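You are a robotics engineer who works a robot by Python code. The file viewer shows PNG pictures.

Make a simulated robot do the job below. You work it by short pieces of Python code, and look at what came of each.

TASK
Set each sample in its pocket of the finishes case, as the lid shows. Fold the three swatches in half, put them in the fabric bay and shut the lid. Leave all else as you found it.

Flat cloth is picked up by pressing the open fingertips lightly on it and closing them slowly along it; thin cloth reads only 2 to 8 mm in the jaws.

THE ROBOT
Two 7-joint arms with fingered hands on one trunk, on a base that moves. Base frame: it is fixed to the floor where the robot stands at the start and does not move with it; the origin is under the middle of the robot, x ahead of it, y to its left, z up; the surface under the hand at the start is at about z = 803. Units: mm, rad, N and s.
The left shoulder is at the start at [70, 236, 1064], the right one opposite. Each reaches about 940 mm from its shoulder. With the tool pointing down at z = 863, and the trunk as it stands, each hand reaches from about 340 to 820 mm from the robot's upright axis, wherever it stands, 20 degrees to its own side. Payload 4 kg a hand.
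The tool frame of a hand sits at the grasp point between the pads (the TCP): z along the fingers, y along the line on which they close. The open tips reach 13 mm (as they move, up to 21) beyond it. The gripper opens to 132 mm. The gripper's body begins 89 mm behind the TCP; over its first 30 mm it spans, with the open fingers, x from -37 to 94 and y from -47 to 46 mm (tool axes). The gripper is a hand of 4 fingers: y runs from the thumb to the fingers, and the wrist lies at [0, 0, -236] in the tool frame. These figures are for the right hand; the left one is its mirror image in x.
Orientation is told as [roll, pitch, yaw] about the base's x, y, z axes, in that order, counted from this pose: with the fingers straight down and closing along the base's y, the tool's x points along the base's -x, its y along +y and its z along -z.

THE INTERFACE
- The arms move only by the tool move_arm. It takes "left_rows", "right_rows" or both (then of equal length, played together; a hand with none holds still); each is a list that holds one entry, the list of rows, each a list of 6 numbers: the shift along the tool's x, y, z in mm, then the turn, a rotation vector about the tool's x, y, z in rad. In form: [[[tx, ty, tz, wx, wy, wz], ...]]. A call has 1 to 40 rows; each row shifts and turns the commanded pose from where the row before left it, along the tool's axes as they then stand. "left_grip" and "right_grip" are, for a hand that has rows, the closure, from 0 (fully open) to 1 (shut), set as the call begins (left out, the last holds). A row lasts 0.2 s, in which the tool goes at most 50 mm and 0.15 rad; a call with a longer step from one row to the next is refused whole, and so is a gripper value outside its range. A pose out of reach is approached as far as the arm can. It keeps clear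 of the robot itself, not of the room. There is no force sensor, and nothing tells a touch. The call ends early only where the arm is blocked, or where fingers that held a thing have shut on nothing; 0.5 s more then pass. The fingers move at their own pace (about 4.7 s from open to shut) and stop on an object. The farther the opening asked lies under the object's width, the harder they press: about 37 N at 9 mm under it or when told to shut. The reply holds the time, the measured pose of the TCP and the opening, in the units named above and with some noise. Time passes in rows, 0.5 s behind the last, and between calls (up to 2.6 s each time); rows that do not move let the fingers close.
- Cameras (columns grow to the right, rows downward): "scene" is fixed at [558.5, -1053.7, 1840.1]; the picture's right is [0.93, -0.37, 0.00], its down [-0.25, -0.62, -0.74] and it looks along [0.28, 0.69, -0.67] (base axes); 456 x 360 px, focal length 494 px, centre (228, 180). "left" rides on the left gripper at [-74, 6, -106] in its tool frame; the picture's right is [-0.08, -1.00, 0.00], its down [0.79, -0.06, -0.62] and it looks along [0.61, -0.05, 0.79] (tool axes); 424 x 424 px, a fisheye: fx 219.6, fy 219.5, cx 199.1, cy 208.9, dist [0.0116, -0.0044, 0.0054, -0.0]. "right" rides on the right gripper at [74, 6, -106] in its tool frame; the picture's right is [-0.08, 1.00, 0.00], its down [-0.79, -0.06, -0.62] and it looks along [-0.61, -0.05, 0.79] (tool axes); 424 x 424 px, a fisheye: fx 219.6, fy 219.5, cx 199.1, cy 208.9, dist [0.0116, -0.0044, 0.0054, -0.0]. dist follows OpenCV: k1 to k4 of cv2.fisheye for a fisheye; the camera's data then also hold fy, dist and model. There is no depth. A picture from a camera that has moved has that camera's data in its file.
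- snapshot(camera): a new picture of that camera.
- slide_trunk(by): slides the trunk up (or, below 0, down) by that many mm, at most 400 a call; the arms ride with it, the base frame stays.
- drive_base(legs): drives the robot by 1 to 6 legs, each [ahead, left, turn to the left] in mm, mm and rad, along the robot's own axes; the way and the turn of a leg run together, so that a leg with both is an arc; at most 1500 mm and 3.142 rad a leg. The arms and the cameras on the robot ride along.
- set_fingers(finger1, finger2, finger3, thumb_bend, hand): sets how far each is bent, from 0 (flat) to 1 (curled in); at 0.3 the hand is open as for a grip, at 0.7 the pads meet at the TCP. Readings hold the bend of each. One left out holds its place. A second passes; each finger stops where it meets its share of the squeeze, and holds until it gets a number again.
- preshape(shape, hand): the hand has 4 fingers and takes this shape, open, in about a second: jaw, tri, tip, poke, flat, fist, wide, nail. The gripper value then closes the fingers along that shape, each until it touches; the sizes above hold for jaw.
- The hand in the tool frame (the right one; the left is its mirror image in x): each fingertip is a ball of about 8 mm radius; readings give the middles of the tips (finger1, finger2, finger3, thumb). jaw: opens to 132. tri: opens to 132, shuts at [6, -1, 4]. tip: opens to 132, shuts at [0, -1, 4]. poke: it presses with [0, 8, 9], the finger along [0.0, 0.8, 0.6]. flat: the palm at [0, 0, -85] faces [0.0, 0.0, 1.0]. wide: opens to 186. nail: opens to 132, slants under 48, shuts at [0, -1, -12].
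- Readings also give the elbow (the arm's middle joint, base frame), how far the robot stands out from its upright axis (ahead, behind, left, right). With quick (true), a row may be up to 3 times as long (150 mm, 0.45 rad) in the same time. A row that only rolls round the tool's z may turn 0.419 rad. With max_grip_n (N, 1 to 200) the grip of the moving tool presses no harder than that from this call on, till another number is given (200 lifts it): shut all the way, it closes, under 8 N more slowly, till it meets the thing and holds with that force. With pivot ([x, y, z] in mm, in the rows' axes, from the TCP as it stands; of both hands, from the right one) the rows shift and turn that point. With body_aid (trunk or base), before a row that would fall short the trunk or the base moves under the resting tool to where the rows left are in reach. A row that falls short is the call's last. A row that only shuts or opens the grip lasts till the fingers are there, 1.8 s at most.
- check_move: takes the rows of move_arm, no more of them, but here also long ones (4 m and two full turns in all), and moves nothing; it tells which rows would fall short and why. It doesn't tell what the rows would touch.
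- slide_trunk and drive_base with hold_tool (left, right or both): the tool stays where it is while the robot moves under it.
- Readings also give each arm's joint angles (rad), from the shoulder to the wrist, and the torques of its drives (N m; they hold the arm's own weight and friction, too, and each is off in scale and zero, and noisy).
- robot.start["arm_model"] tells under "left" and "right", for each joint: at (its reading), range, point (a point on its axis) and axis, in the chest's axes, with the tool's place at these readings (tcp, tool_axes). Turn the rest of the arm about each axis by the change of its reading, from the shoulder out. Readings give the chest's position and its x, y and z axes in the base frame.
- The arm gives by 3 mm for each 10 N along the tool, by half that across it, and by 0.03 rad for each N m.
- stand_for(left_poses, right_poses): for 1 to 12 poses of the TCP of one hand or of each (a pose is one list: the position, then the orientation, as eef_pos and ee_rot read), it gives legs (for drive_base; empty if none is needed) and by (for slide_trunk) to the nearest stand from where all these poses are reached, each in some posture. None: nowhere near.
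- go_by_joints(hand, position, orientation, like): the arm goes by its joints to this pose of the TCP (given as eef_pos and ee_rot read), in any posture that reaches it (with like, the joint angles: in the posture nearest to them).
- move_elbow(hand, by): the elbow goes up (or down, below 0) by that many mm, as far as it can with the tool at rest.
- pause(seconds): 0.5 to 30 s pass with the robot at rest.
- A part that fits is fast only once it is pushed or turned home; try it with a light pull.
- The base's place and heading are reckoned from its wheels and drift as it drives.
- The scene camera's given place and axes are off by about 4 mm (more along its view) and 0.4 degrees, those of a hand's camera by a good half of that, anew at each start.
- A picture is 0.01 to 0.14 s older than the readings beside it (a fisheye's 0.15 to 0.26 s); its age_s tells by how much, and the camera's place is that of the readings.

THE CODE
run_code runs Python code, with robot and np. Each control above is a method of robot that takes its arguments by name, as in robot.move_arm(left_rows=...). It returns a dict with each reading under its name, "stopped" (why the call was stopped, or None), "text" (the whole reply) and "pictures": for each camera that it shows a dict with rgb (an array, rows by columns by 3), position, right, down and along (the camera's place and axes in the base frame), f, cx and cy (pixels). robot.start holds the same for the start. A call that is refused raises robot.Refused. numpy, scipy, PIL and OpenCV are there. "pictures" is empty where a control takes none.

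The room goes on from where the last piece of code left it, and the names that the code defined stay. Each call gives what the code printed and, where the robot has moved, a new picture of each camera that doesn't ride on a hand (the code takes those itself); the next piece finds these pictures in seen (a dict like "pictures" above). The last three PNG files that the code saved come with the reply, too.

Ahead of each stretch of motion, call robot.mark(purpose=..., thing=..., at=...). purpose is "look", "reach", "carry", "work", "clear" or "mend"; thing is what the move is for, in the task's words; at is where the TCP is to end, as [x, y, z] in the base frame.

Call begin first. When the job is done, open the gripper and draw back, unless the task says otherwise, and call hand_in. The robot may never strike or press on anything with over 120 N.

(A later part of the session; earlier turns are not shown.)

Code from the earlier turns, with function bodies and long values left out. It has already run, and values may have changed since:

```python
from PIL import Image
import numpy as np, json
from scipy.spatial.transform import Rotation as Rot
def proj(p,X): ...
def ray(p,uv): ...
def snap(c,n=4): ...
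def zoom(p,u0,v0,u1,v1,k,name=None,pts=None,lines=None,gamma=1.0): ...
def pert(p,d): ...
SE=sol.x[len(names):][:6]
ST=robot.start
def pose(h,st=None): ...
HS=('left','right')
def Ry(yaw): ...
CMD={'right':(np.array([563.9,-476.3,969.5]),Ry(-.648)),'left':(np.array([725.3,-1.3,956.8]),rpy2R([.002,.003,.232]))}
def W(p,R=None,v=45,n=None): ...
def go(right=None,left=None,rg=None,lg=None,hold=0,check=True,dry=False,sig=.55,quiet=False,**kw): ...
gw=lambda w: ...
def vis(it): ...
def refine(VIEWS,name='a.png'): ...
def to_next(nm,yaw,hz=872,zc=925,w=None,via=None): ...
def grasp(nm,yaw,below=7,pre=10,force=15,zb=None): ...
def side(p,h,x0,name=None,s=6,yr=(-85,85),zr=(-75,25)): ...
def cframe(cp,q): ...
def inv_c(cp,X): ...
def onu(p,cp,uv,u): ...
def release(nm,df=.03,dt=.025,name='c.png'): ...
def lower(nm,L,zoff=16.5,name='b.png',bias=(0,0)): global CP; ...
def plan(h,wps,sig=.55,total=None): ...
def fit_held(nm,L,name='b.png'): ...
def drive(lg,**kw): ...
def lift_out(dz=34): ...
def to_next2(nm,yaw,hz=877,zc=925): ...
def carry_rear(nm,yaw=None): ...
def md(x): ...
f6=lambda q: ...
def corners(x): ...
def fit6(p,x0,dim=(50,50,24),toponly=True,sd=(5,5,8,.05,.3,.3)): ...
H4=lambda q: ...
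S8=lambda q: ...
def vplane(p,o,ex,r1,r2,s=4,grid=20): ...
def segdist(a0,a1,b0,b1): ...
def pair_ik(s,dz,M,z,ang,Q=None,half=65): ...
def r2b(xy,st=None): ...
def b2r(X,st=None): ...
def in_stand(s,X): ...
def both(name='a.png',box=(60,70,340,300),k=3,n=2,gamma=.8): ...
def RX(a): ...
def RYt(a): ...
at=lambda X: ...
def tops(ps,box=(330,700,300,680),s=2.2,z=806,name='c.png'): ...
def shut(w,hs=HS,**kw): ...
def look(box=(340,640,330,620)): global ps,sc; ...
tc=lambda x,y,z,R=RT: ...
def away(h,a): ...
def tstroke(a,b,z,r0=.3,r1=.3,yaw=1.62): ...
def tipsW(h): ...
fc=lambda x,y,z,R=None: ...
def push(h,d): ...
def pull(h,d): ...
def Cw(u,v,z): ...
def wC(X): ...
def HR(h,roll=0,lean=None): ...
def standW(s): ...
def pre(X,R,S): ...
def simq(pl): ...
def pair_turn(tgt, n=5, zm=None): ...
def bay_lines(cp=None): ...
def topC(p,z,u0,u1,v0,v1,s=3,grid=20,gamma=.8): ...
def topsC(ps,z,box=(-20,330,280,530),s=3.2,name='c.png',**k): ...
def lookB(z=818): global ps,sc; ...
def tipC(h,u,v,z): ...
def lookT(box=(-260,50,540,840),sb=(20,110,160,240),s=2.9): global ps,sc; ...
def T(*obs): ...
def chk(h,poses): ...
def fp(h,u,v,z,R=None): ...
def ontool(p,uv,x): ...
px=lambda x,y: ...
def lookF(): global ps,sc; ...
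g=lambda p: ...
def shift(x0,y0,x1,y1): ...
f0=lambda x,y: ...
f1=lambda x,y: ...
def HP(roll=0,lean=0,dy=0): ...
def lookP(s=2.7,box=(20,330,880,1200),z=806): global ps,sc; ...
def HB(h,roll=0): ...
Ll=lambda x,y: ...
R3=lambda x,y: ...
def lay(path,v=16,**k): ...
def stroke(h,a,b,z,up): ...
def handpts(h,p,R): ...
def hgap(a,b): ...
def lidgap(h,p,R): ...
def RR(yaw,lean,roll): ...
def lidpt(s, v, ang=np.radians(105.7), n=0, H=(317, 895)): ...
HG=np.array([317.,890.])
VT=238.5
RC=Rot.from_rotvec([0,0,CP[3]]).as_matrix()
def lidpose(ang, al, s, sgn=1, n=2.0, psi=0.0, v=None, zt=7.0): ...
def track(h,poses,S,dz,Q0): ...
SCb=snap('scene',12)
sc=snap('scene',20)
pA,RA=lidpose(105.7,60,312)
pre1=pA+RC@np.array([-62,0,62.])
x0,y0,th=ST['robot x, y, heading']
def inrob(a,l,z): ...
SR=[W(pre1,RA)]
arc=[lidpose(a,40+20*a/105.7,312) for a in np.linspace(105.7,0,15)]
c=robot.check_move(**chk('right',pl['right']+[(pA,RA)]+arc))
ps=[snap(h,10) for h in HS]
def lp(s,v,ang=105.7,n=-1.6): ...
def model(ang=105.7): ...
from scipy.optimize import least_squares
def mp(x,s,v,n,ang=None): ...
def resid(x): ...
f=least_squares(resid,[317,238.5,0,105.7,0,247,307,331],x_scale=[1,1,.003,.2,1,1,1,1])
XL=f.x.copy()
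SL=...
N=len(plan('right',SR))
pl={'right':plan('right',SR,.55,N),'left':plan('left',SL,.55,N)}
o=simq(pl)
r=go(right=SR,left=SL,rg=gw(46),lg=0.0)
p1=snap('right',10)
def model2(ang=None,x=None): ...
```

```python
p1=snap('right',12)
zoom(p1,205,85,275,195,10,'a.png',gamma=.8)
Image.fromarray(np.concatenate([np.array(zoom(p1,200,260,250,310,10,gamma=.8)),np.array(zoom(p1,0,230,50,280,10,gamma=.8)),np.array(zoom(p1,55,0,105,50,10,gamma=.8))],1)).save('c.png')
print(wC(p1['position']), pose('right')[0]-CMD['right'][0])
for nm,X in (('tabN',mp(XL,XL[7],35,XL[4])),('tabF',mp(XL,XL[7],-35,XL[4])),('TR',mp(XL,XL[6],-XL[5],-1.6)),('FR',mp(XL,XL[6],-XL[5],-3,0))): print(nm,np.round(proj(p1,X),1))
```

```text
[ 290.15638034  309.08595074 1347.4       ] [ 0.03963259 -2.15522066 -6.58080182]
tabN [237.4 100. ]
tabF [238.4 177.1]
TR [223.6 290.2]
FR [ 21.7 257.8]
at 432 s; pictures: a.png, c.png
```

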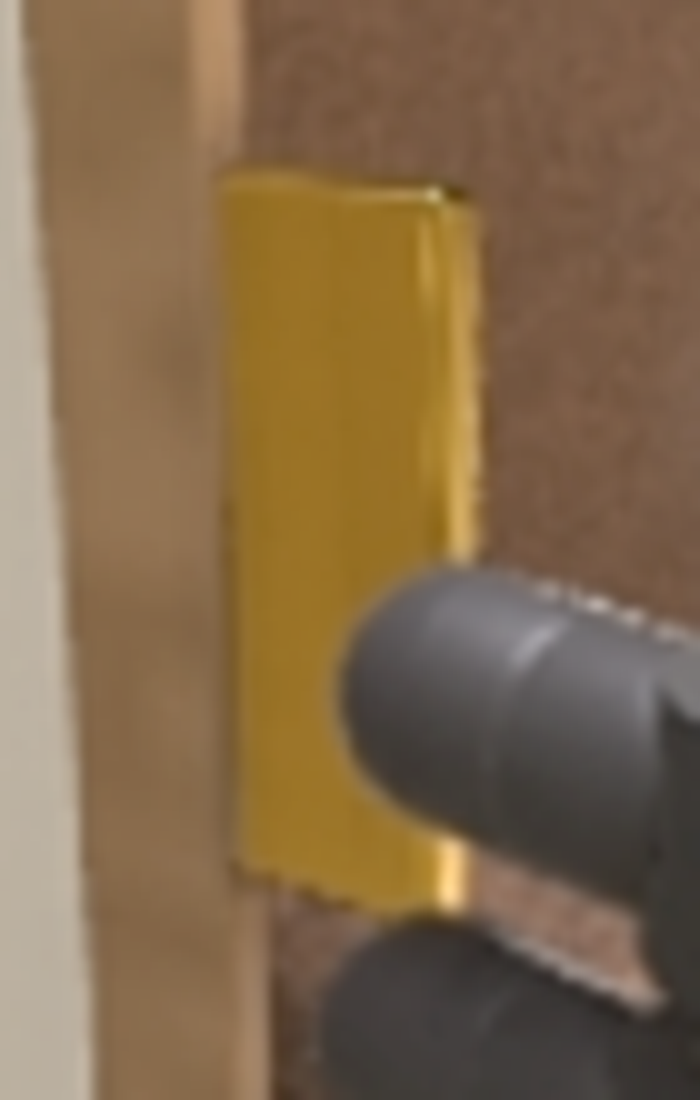

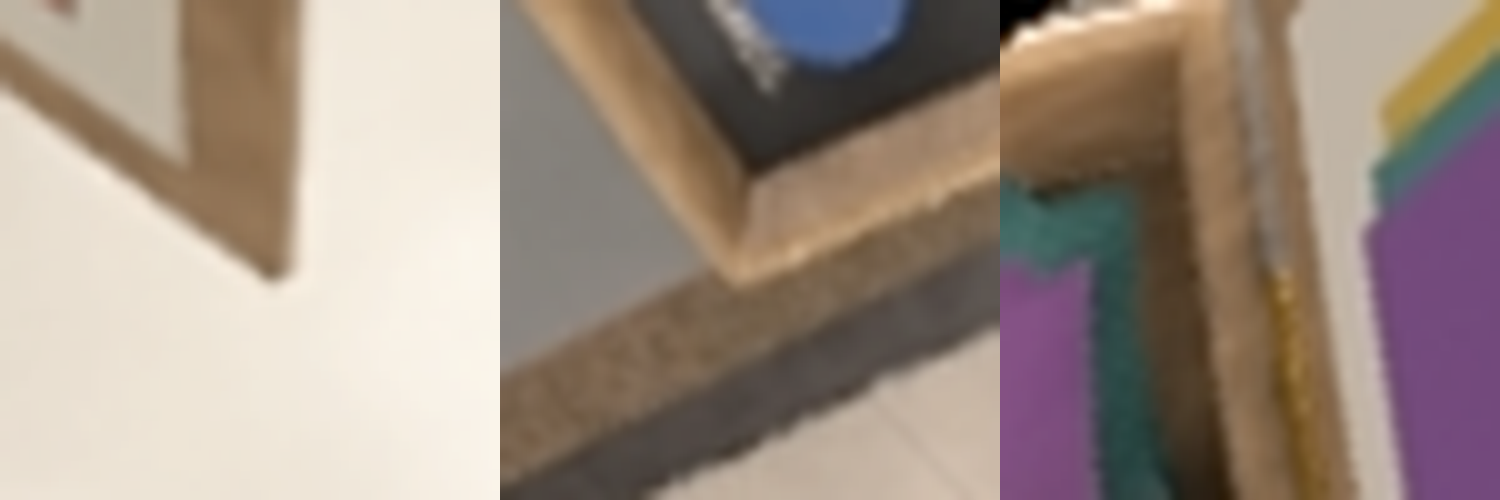

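```python
def res2(d):
    O=[(mp(XL,XL[7],35,XL[4]),(248.5,103.8)),(mp(XL,XL[7],-35,XL[4]),(248.5,176.5)),(mp(XL,308,35,XL[4]),(226.7,102)),(mp(XL,308,-35,XL[4]),(228.5,171.5)),
       (mp(XL,XL[6]-1,-XL[5],-1.6),(227.2,288)),(mp(XL,XL[6]-1,-XL[5],-3,0),(23.2,258.5))]
    Q=Rot.from_rotvec(d[3:6]).as_matrix(); c=p1['position']
    return np.concatenate([proj(p1,c+Q@(X+RC@d[:3]-c))-uv for X,uv in O]+[d[3:6]/.008])
f=least_squares(res2,np.zeros(6),x_scale=[1,1,1,.01,.01,.01]); print(np.round(f.x,3),np.round(f.fun,1))
Q=Rot.from_rotvec(f.x[3:6]).as_matrix(); c=p1['position']
for s in (308,330): print(np.round(wC(c+Q@(mp(XL,s,0,XL[4])+RC@f.x[:3]-c)),1), np.round(wC(mp(XL,s,0,XL[4])),1))
print([np.round(wC(t),1) for t in tipsW('right')]); print(ST['right_joint torques'] if 'right_joint torques' in ST else [k for k in ST])
```

```text
[12.809 -3.878  1.441  0.001  0.011 -0.006] [-0.2 -0.  -1.4  1.2  0.5 -0.8  0.6 -0.5  0.5  0.3  0.8 -0.4  0.1  1.3 -0.7]
[ 405.7  240.3 1188.5] [ 395.   244.5 1188.4]
[ 411.5  240.2 1209.7] [ 400.5  244.5 1209.7]
[array([ 366.5,  259.2, 1261.8]), array([ 367.3,  235.8, 1262.1]), array([ 367. ,  212.7, 1262.2]), array([ 311. ,  236.8, 1231.4])]
[24.66, -0.95, 9.35, -2.14, 0.93, -0.28, 0.01]
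at 432 s; pictures: none, as the robot has not moved
```

```python
sc=snap('scene',20); scp=pert(sc,SE)
zoom(scp,262,45,352,130,12,'a.png',pts=list(tipsW('right')),lines=model2(),gamma=.8)
d=np.abs(sc['rgb'].astype(float)-SCb['rgb'].astype(float)).mean(2)
Image.fromarray(np.clip(d*8,0,255).astype(np.uint8)).crop((120,40,420,360)).resize((900,960),Image.NEAREST).save('b.png')
print(ST['chest position'],ST['chest axes'],ST['robot x, y, heading'])
```

```text
[330.9, 98.6, 1448.8] [[0.9921, -0.1252, -0.0042], [0.1252, 0.9921, -0.0003], [0.0042, -0.0002, 1.0]] [328.2, 100.9, -0.125]
at 432 s; pictures: a.png, b.png
```

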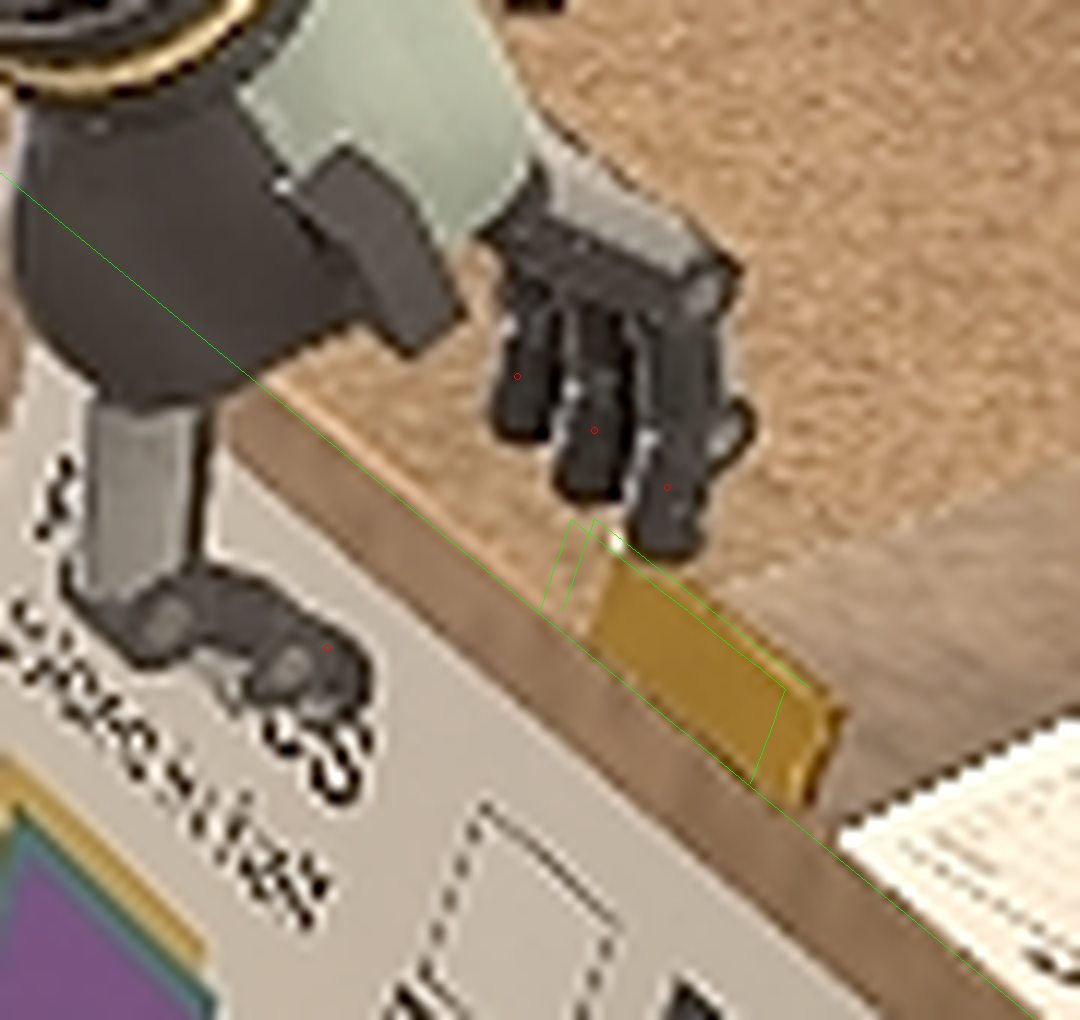

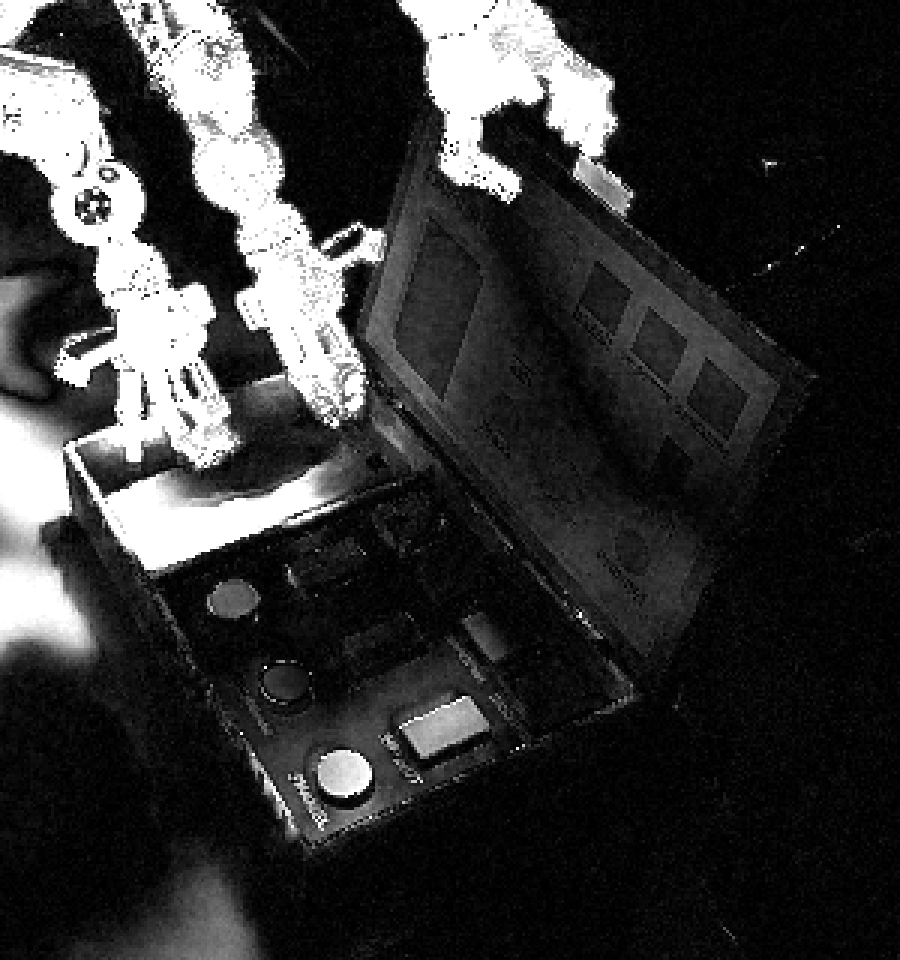

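```python
VT=240.; HG=np.array([329.,890.])
sag=np.array([0,2.2,7.3])
Rfix=Rot.from_rotvec([-.017,-.002,.005]).as_matrix()
def lw(ang,s,n,hg=None,sg=None,al=None):
    global HG
    if hg is not None: HG=np.array(hg,float)
    p,R=lidpose(ang,40+20*ang/104.5 if al is None else al,s,n=n,zt=5.)
    return p+(sag if sg is None else sg),Rfix@R
w=[W(*lw(104.5,356,-22),v=28),W(*lw(104.5,334,-1),v=20),W(*lw(104.5,299,-3),v=13)]
for p,R in plan('right',w): print(np.round(wC(p-sag+R@[0,31,5.5])),np.round(wC(p-sag+R@[0,-33,4])))
r=go(right=w)
print([np.round(wC(t),1) for t in tipsW('right')], r['right_joint angles'], r['right_joint torques'] if 'right_joint torques' in r else '')
p1=snap('right',10); zoom(p1,60,60,360,300,4,'b.png',gamma=.8)
sc=snap('scene',12); zoom(sc,272,55,362,135,12,'a.png',gamma=.8)
```

```text
[ 378.  237. 1260.] [ 322.  237. 1229.]
[ 402.  239. 1257.] [ 346.  238. 1227.]
[ 423.  240. 1251.] [ 367.  239. 1220.]
[ 434.  240. 1236.] [ 378.  240. 1206.]
[ 436.  240. 1223.] [ 380.  240. 1192.]
[ 433.  240. 1211.] [ 377.  240. 1180.]
[ 430.  240. 1200.] [ 373.  240. 1169.]
[ 428.  240. 1195.] [ 372.  240. 1165.]
right rows 8 at [1120.2 -211.6 1186.6] rot [0.524, 0.002, -1.442] err [-0.5 -2.2 -5.3] [ 0.019  0.002 -0.   ] w 45.6 bend [0.56, 0.56, 0.56, 0.56] t 435.0
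[array([ 426.5,  263.3, 1196.8]), array([ 427.7,  239.9, 1197.4]), array([ 427.6,  216.9, 1197.8]), array([ 371.3,  239.8, 1166.7])] [1.717, 0.384, -1.908, 0.888, -0.92, 0.124, 1.923] [27.52, -0.03, 7.56, -2.64, 0.81, -0.08, -0.07]
at 435 s; pictures: scene, b.png, a.png
```

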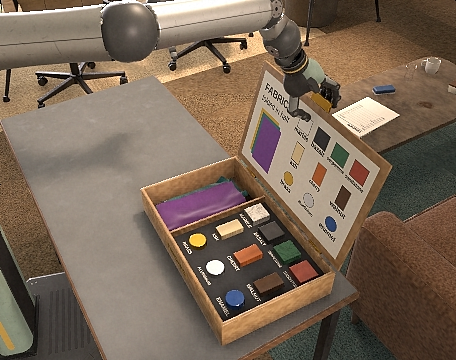

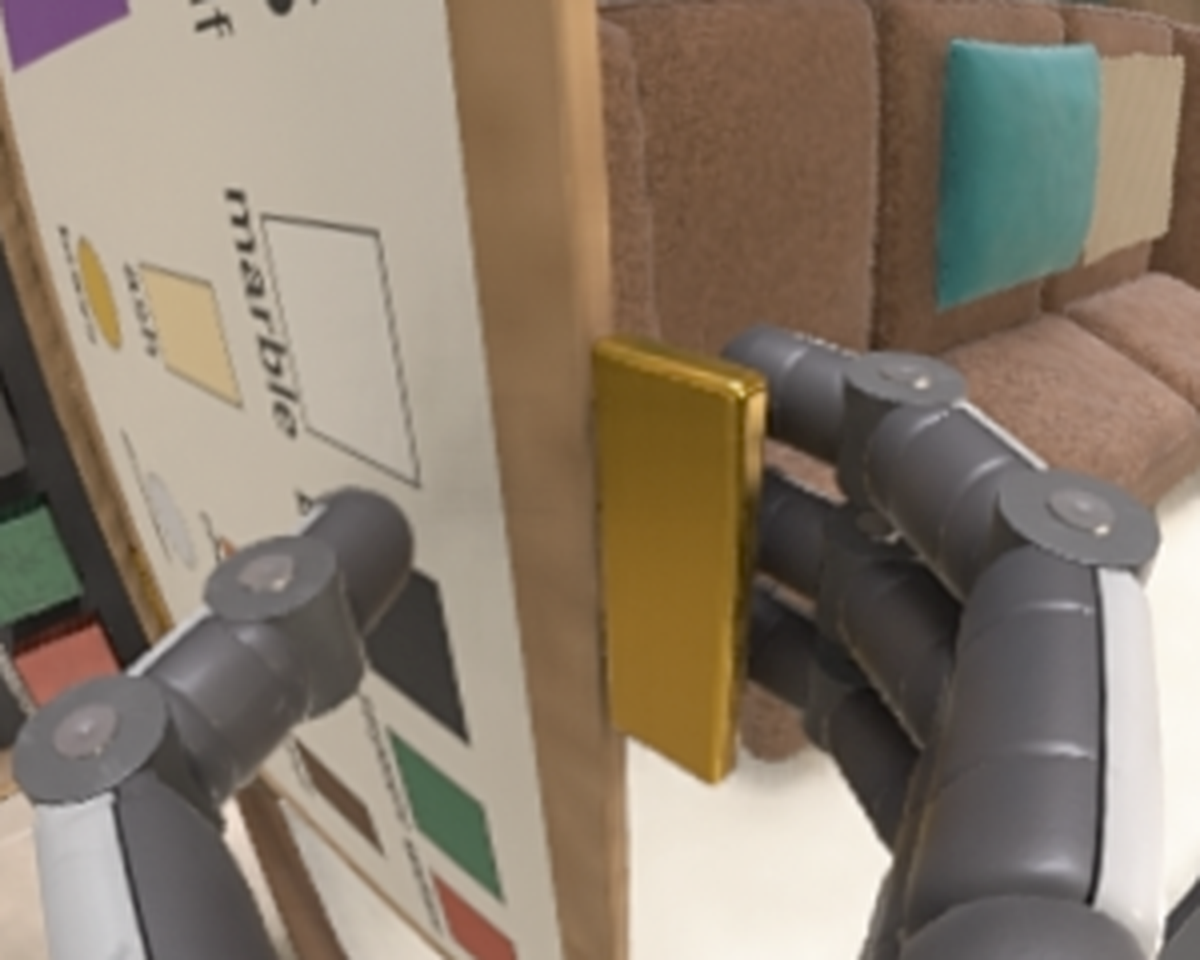

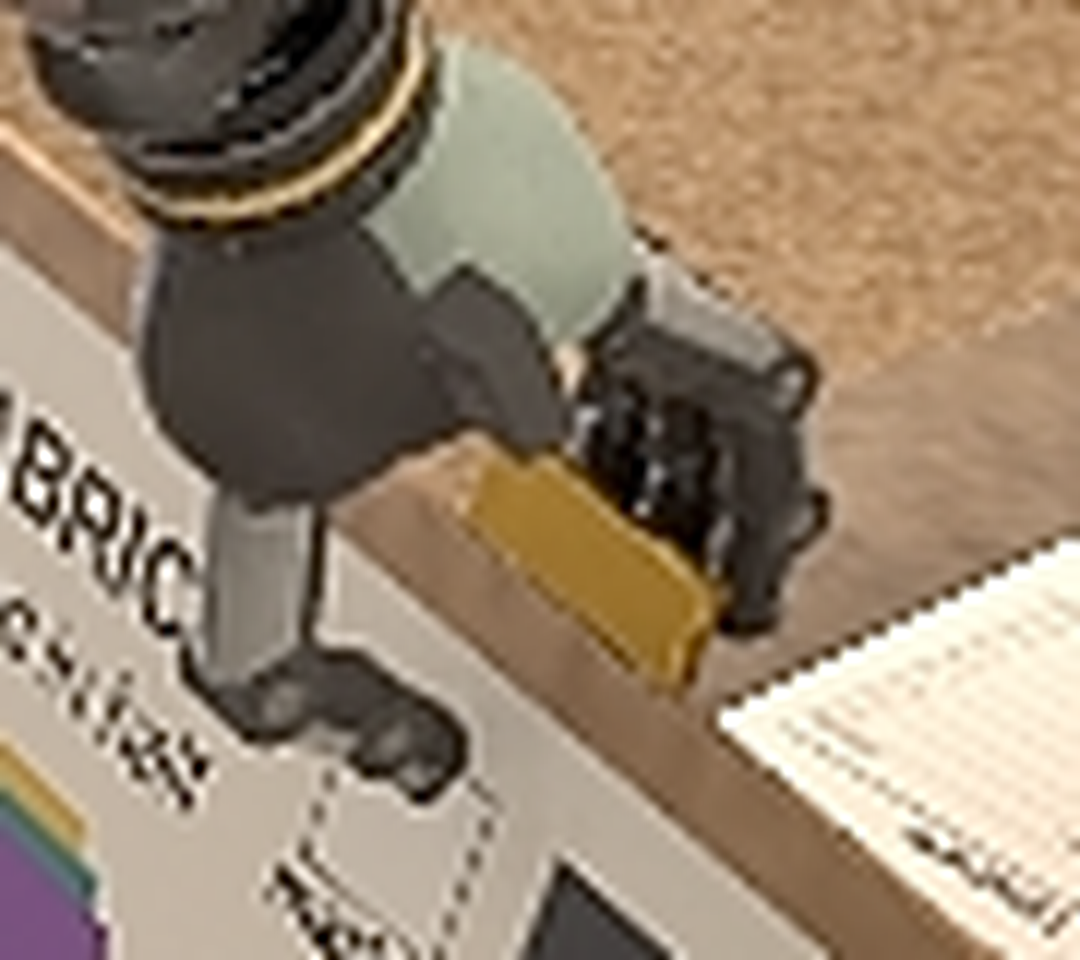

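```python
sag=np.array([0,2.2,5.5])
w=[W(*lw(102,303,1,hg=(329,890)),v=9)]+[W(*lw(a,305,3,hg=(329-(102-a)*.07,890)),v=v) for a,v in ((97,14),(92,18),(86,20),(80,20),(76,20))]
robot.mark(purpose='work',thing='lid (shut it)',at=[float(x) for x in lidpose(0,40,308)[0]])
r=go(right=w,rg=gw(26),max_grip_n=10)
print([np.round(wC(t),1) for t in tipsW('right')], r['right_joint angles'], r['right_joint torques'])
p1=snap('right',10); zoom(p1,0,0,424,330,3,'b.png',gamma=.8)
sc=snap('scene',12); zoom(sc,130,40,400,350,4,'a.png',gamma=.85)
d=np.abs(sc['rgb'].astype(float)-SCb['rgb'].astype(float)).mean(2)
Image.fromarray(np.clip(d*6,0,255).astype(np.uint8)).crop((120,140,380,360)).resize((780,660),Image.NEAREST).save('c.png')
```

```text
right rows 10 at [ 976.  -229.2 1190.3] rot [0.619, 0.002, -1.449] err [-0.8 -1.9 -5.9] [ 0.019  0.002 -0.007] w 25.6 bend [0.62, 0.62, 0.62, 0.62] t 437.5
[array([ 273.2,  264. , 1198.9]), array([ 273.1,  240.5, 1197. ]), array([ 272. ,  217.3, 1198.6]), array([ 236.2,  240.5, 1174.6])] [1.799, 0.888, -1.888, 1.756, -0.892, -0.237, 2.143] [20.42, -1.89, 10.4, -0.78, 0.84, -0.21, 0.0]
at 438 s; pictures: scene, b.png, a.png, c.png
```

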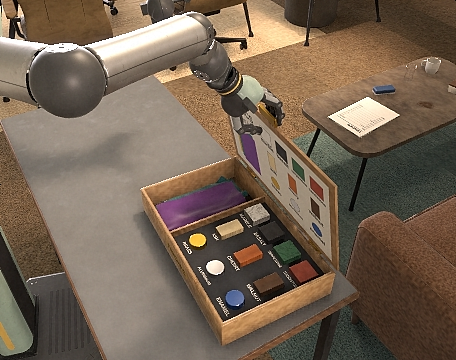

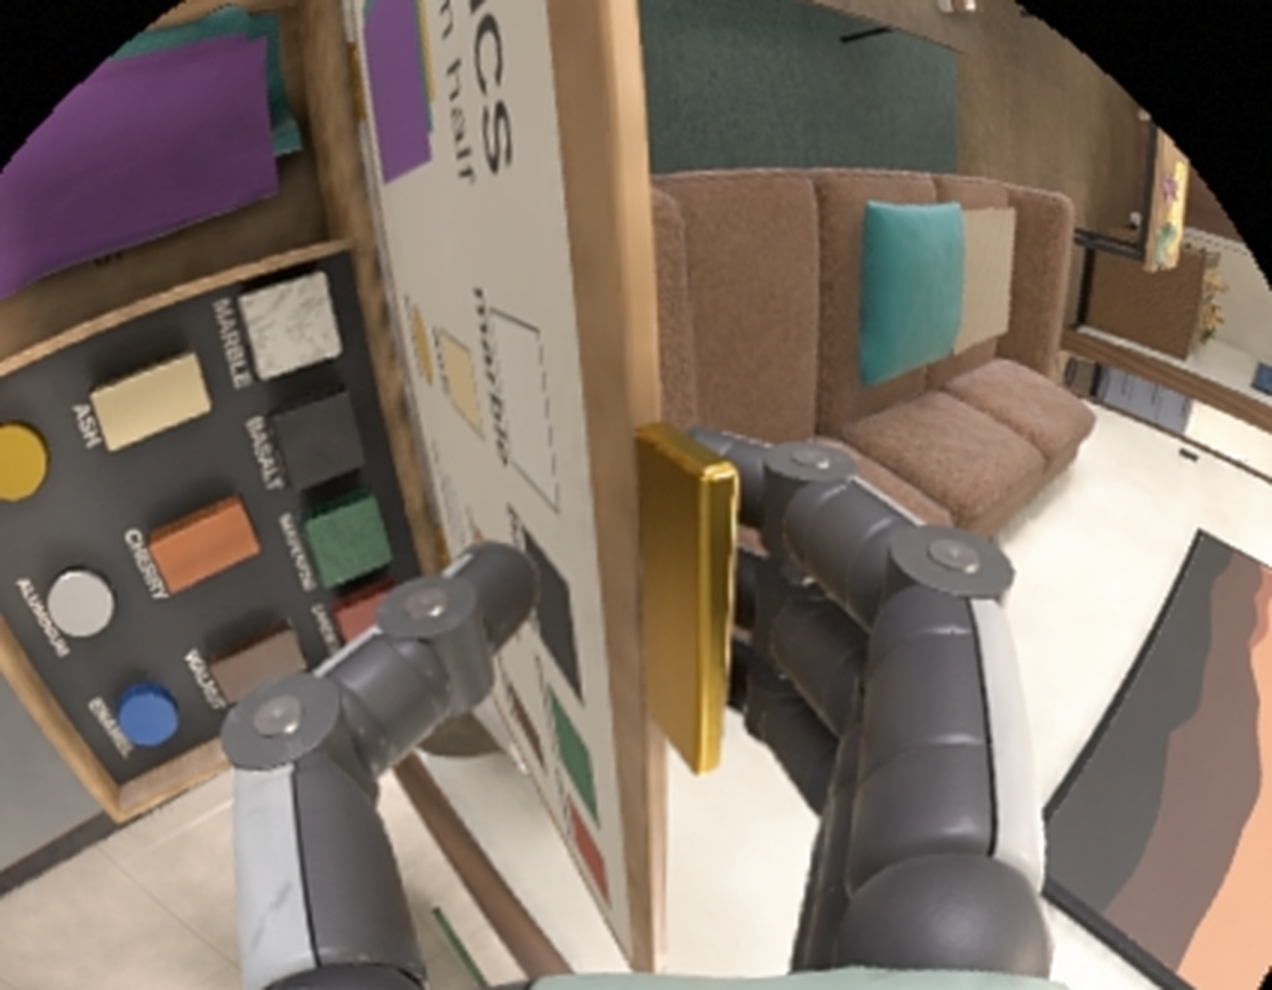

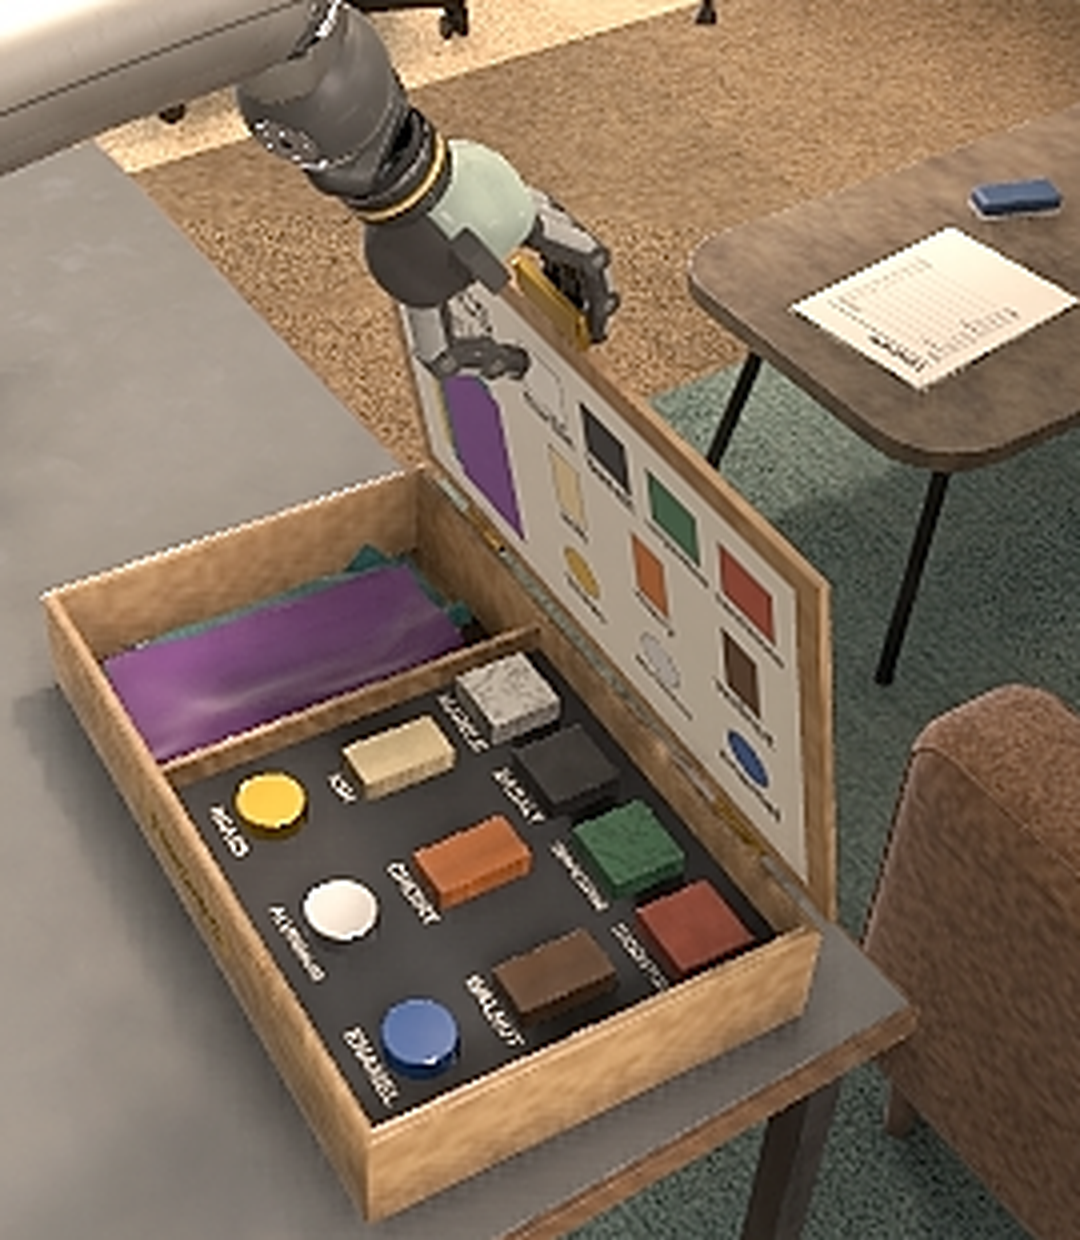

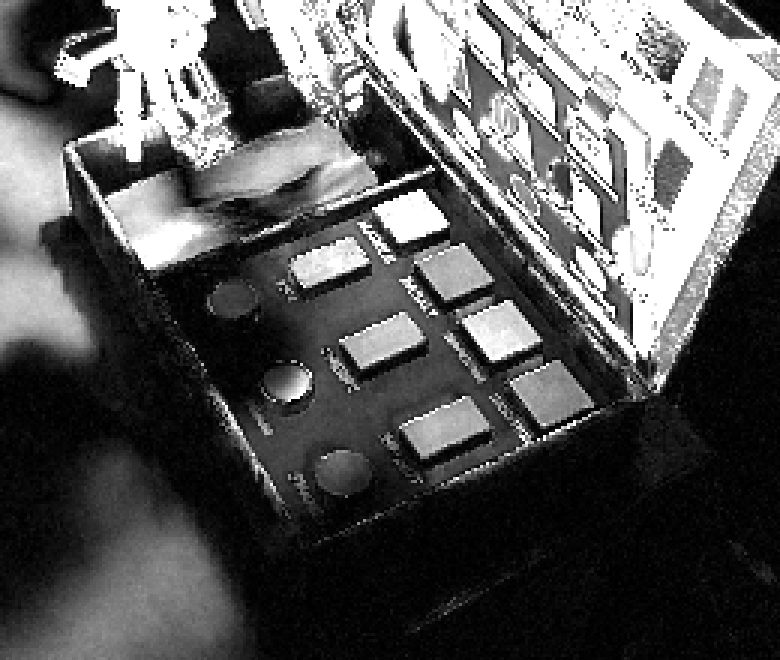

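```python
w=[W(*lw(a,305,3,hg=(327.2-(76-a)*.085,890),sg=np.array([0,2,5.5-(76-a)*.025])),v=26) for a in (70,64,58,52,46,40,34,28,23,18)]
r=go(right=w)
print(HG,[np.round(wC(t),1) for t in tipsW('right')], r['right_joint angles'], r['right_joint torques'])
p1=snap('right',10)
XE=XL.copy(); XE[0]=HG[0]; XE[1]=VT
zoom(p1,0,0,424,330,3,'b.png',gamma=.8,lines=model2(19.5,XE))
sc=snap('scene',12); zoom(sc,100,110,350,350,5,'a.png',gamma=.85)
```

```text
right rows 14 at [ 752.4 -253.9  989.4] rot [0.81, 0.0, -1.445] err [-2.2  1.3 -5.2] [ 0.017  0.005 -0.003] w 24.8 bend [0.62, 0.62, 0.62, 0.63] t 440.7
[322.27 890.  ] [array([  46.1,  267.2, 1001.7]), array([ 46.6, 243.7, 999.9]), array([  45.1,  220.6, 1001.3]), array([ 14.7, 243.4, 970.5])] [1.127, 1.339, -2.15, 2.159, 0.311, -0.606, 1.299] [10.22, 5.01, 7.21, 5.11, 1.73, 0.56, -0.01]
at 441 s; pictures: scene, b.png, a.png
```

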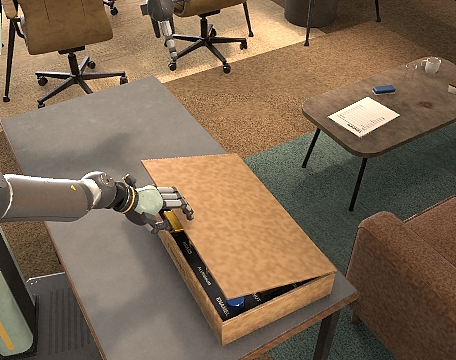

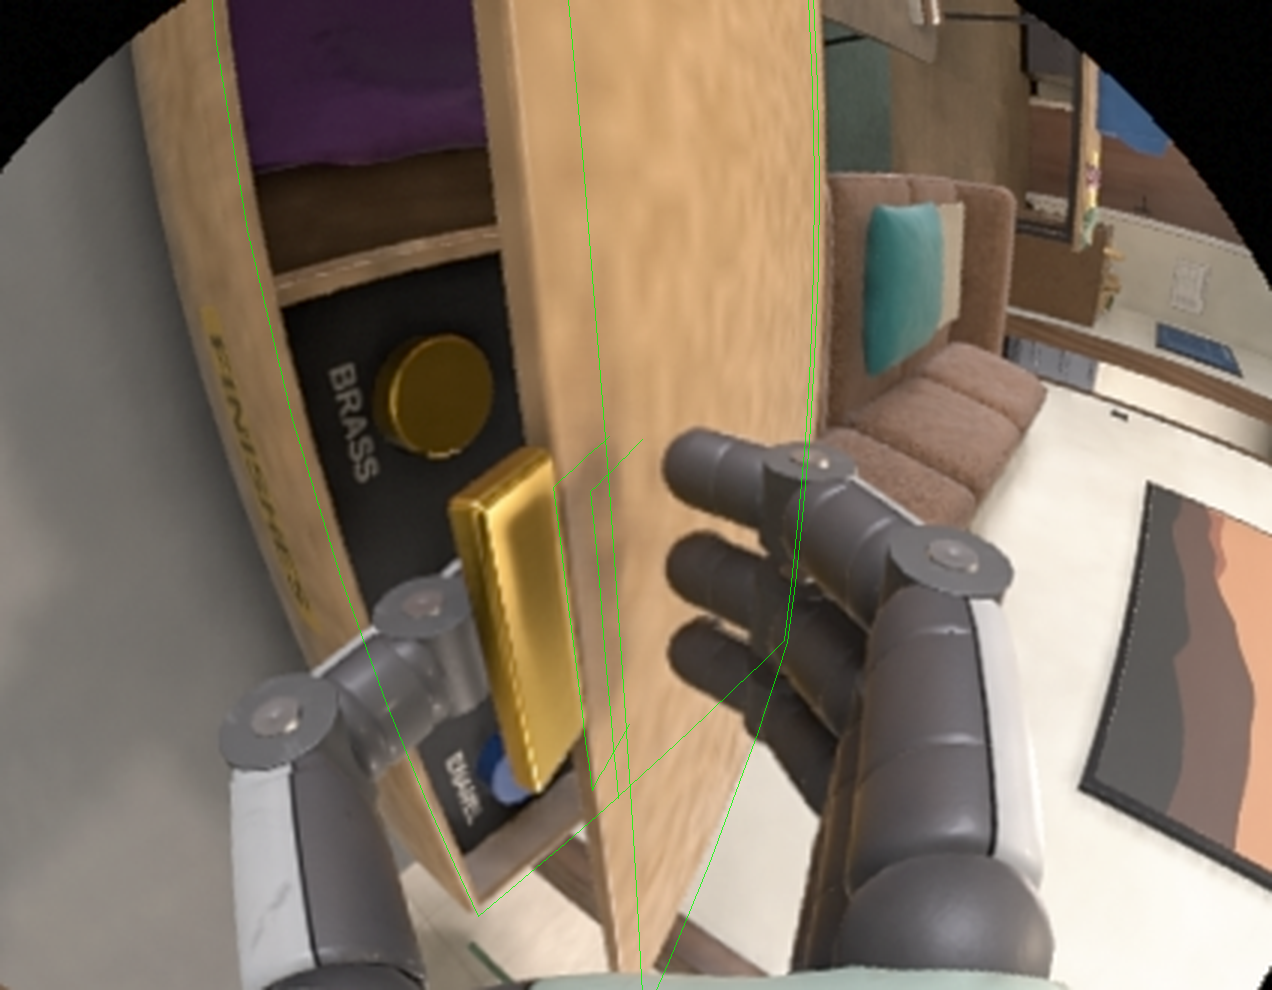

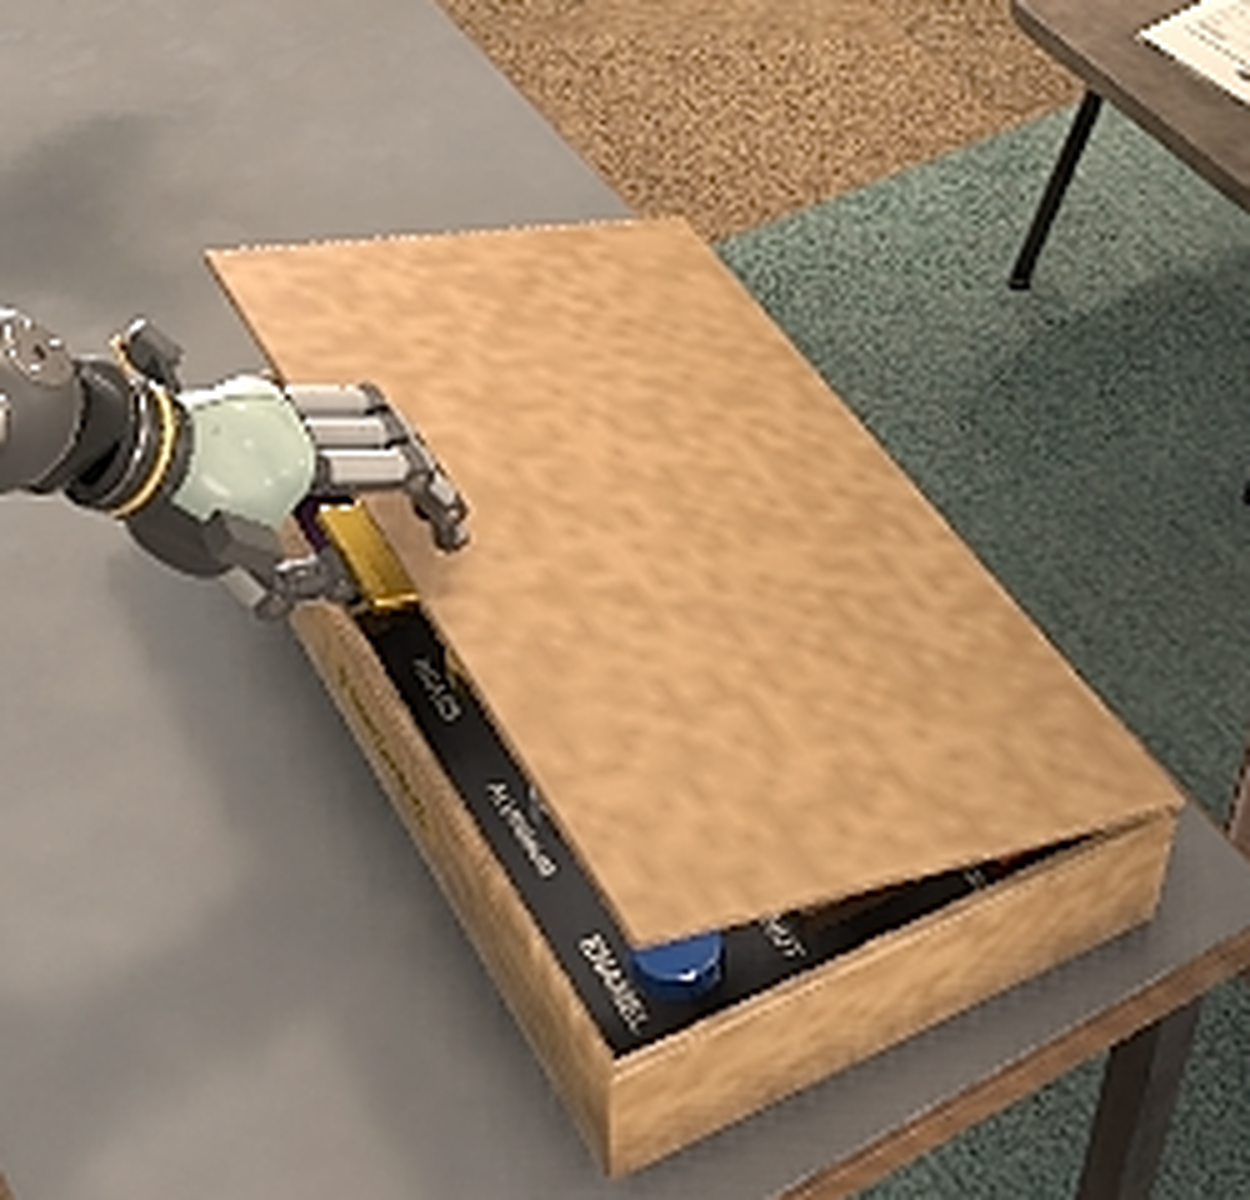

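```python
p1=snap('right',14)
topC(p1,887,-20,60,200,400,6,grid=10,gamma=.9).save('a.png')
zoom(p1,110,135,220,280,8,'b.png',gamma=.8,pts=list(tipsW('right')))
print(np.round(wC(p1['position']),1))
```

```text
[ -45.2  317.4 1066.6]
at 441 s; pictures: a.png, b.png
```

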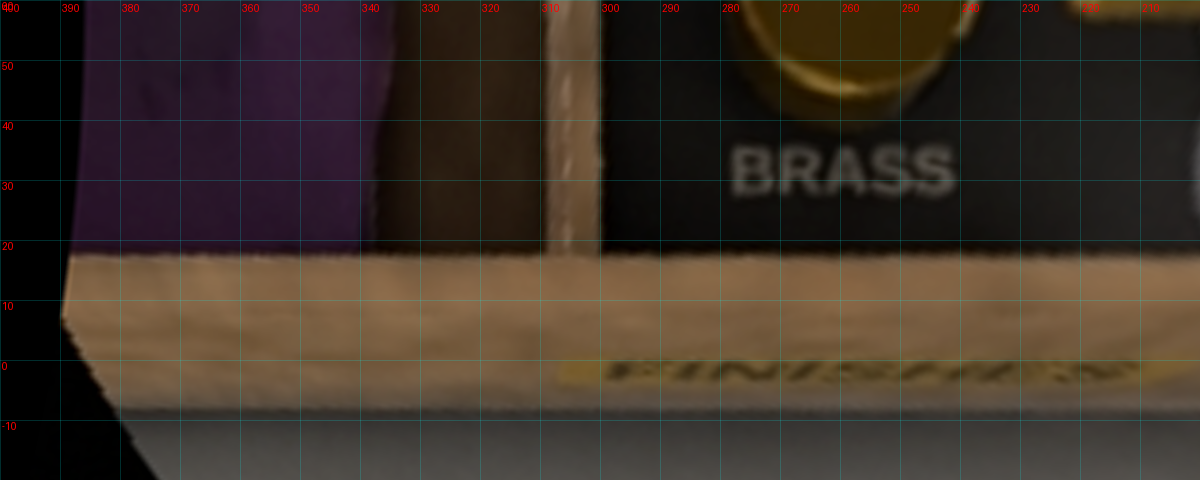

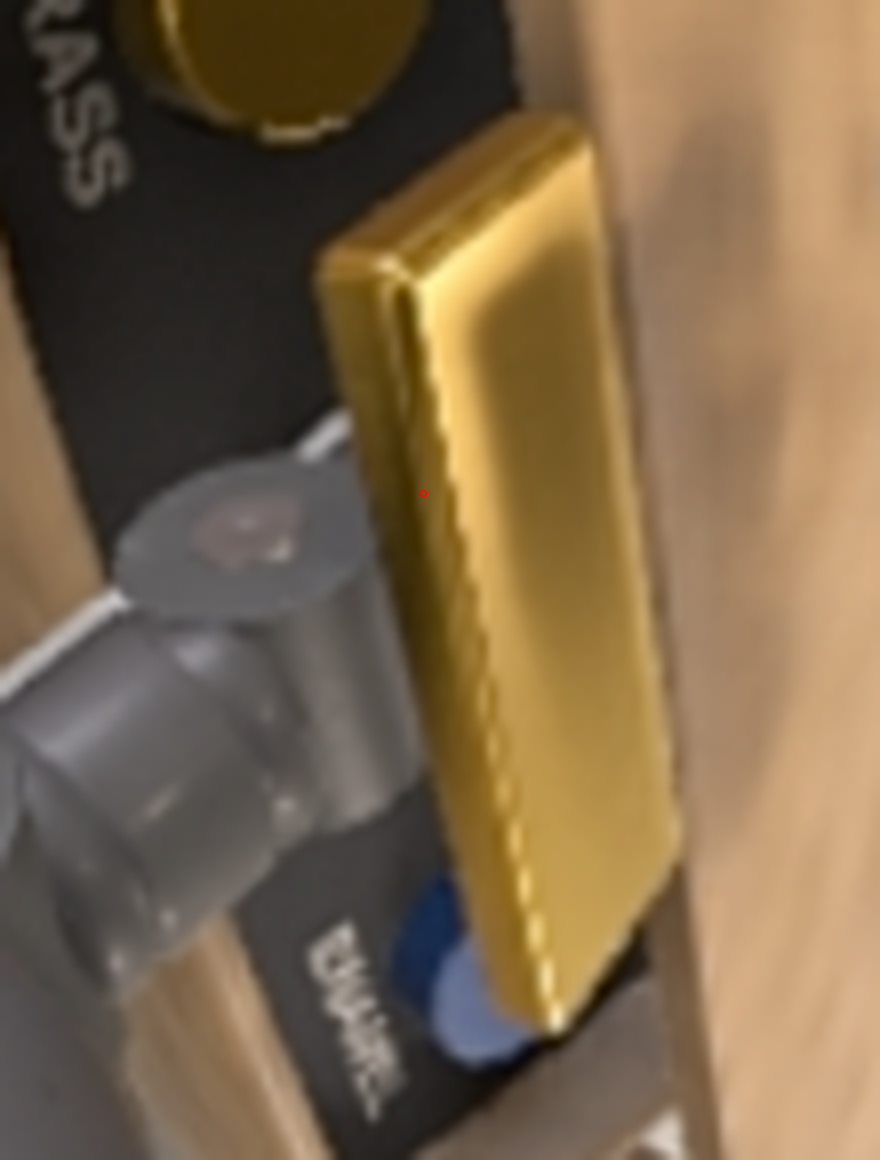

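```python
for uv,v in (((148.9,167.3),243+35),((172,261.4),243-35)):
    d=RC.T@ray(p1,uv); c=wC(p1['position']); X=c+d*(v-c[1])/d[1]; print(np.round(X,1),'radius',np.hypot(317.5-X[0],X[2]-890))
TH=np.array(ST['right_fingertips'][3]); e0=pose('right')[0]-CMD['right'][0]
def tw(u,z,al,e=e0):
    R=lidpose(0,al,300)[1]
    return Cw(u,243.4,z)-R@TH-e,Rfix@R
w=[W(*tw(5,944,42.5),v=20),W(*tw(-1.5,915,41.3),v=18),W(*tw(-4.5,892,40.3),v=12),W(*tw(-5,876,40),v=7),W(*tw(-5,863,40),v=7)]
r=go(right=w,hold=1)
print([np.round(wC(t),1) for t in tipsW('right')], r['right_joint angles'], r['right_joint torques'])
p1=snap('right',12); zoom(p1,0,0,424,330,3,'b.png',gamma=.8)
sc=snap('scene',16); zoom(sc,100,130,350,350,5,'a.png',gamma=.85)
```

```text
[ -3.4 278.  993.5] radius 337.14888031874784
[  0.3 208.  987.7] radius 331.9356280195665
right rows 12 at [ 730.8 -253.8  888.9] rot [0.888, 0.005, -1.445] err [-3.   4.   1.1] [ 0.024 -0.013 -0.003] w 28.4 bend [0.61, 0.61, 0.61, 0.62] t 443.6
[array([ 25.5, 269.1, 903.7]), array([ 24.1, 246. , 903.5]), array([ 25.2, 224. , 903.2]), array([ -4.6, 246.4, 868.4])] [0.791, 1.119, -2.133, 1.843, 0.71, -0.468, 1.194] [5.31, 6.15, 2.02, 1.08, -0.95, -0.37, 0.05]
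at 444 s; pictures: scene, b.png, a.png
```

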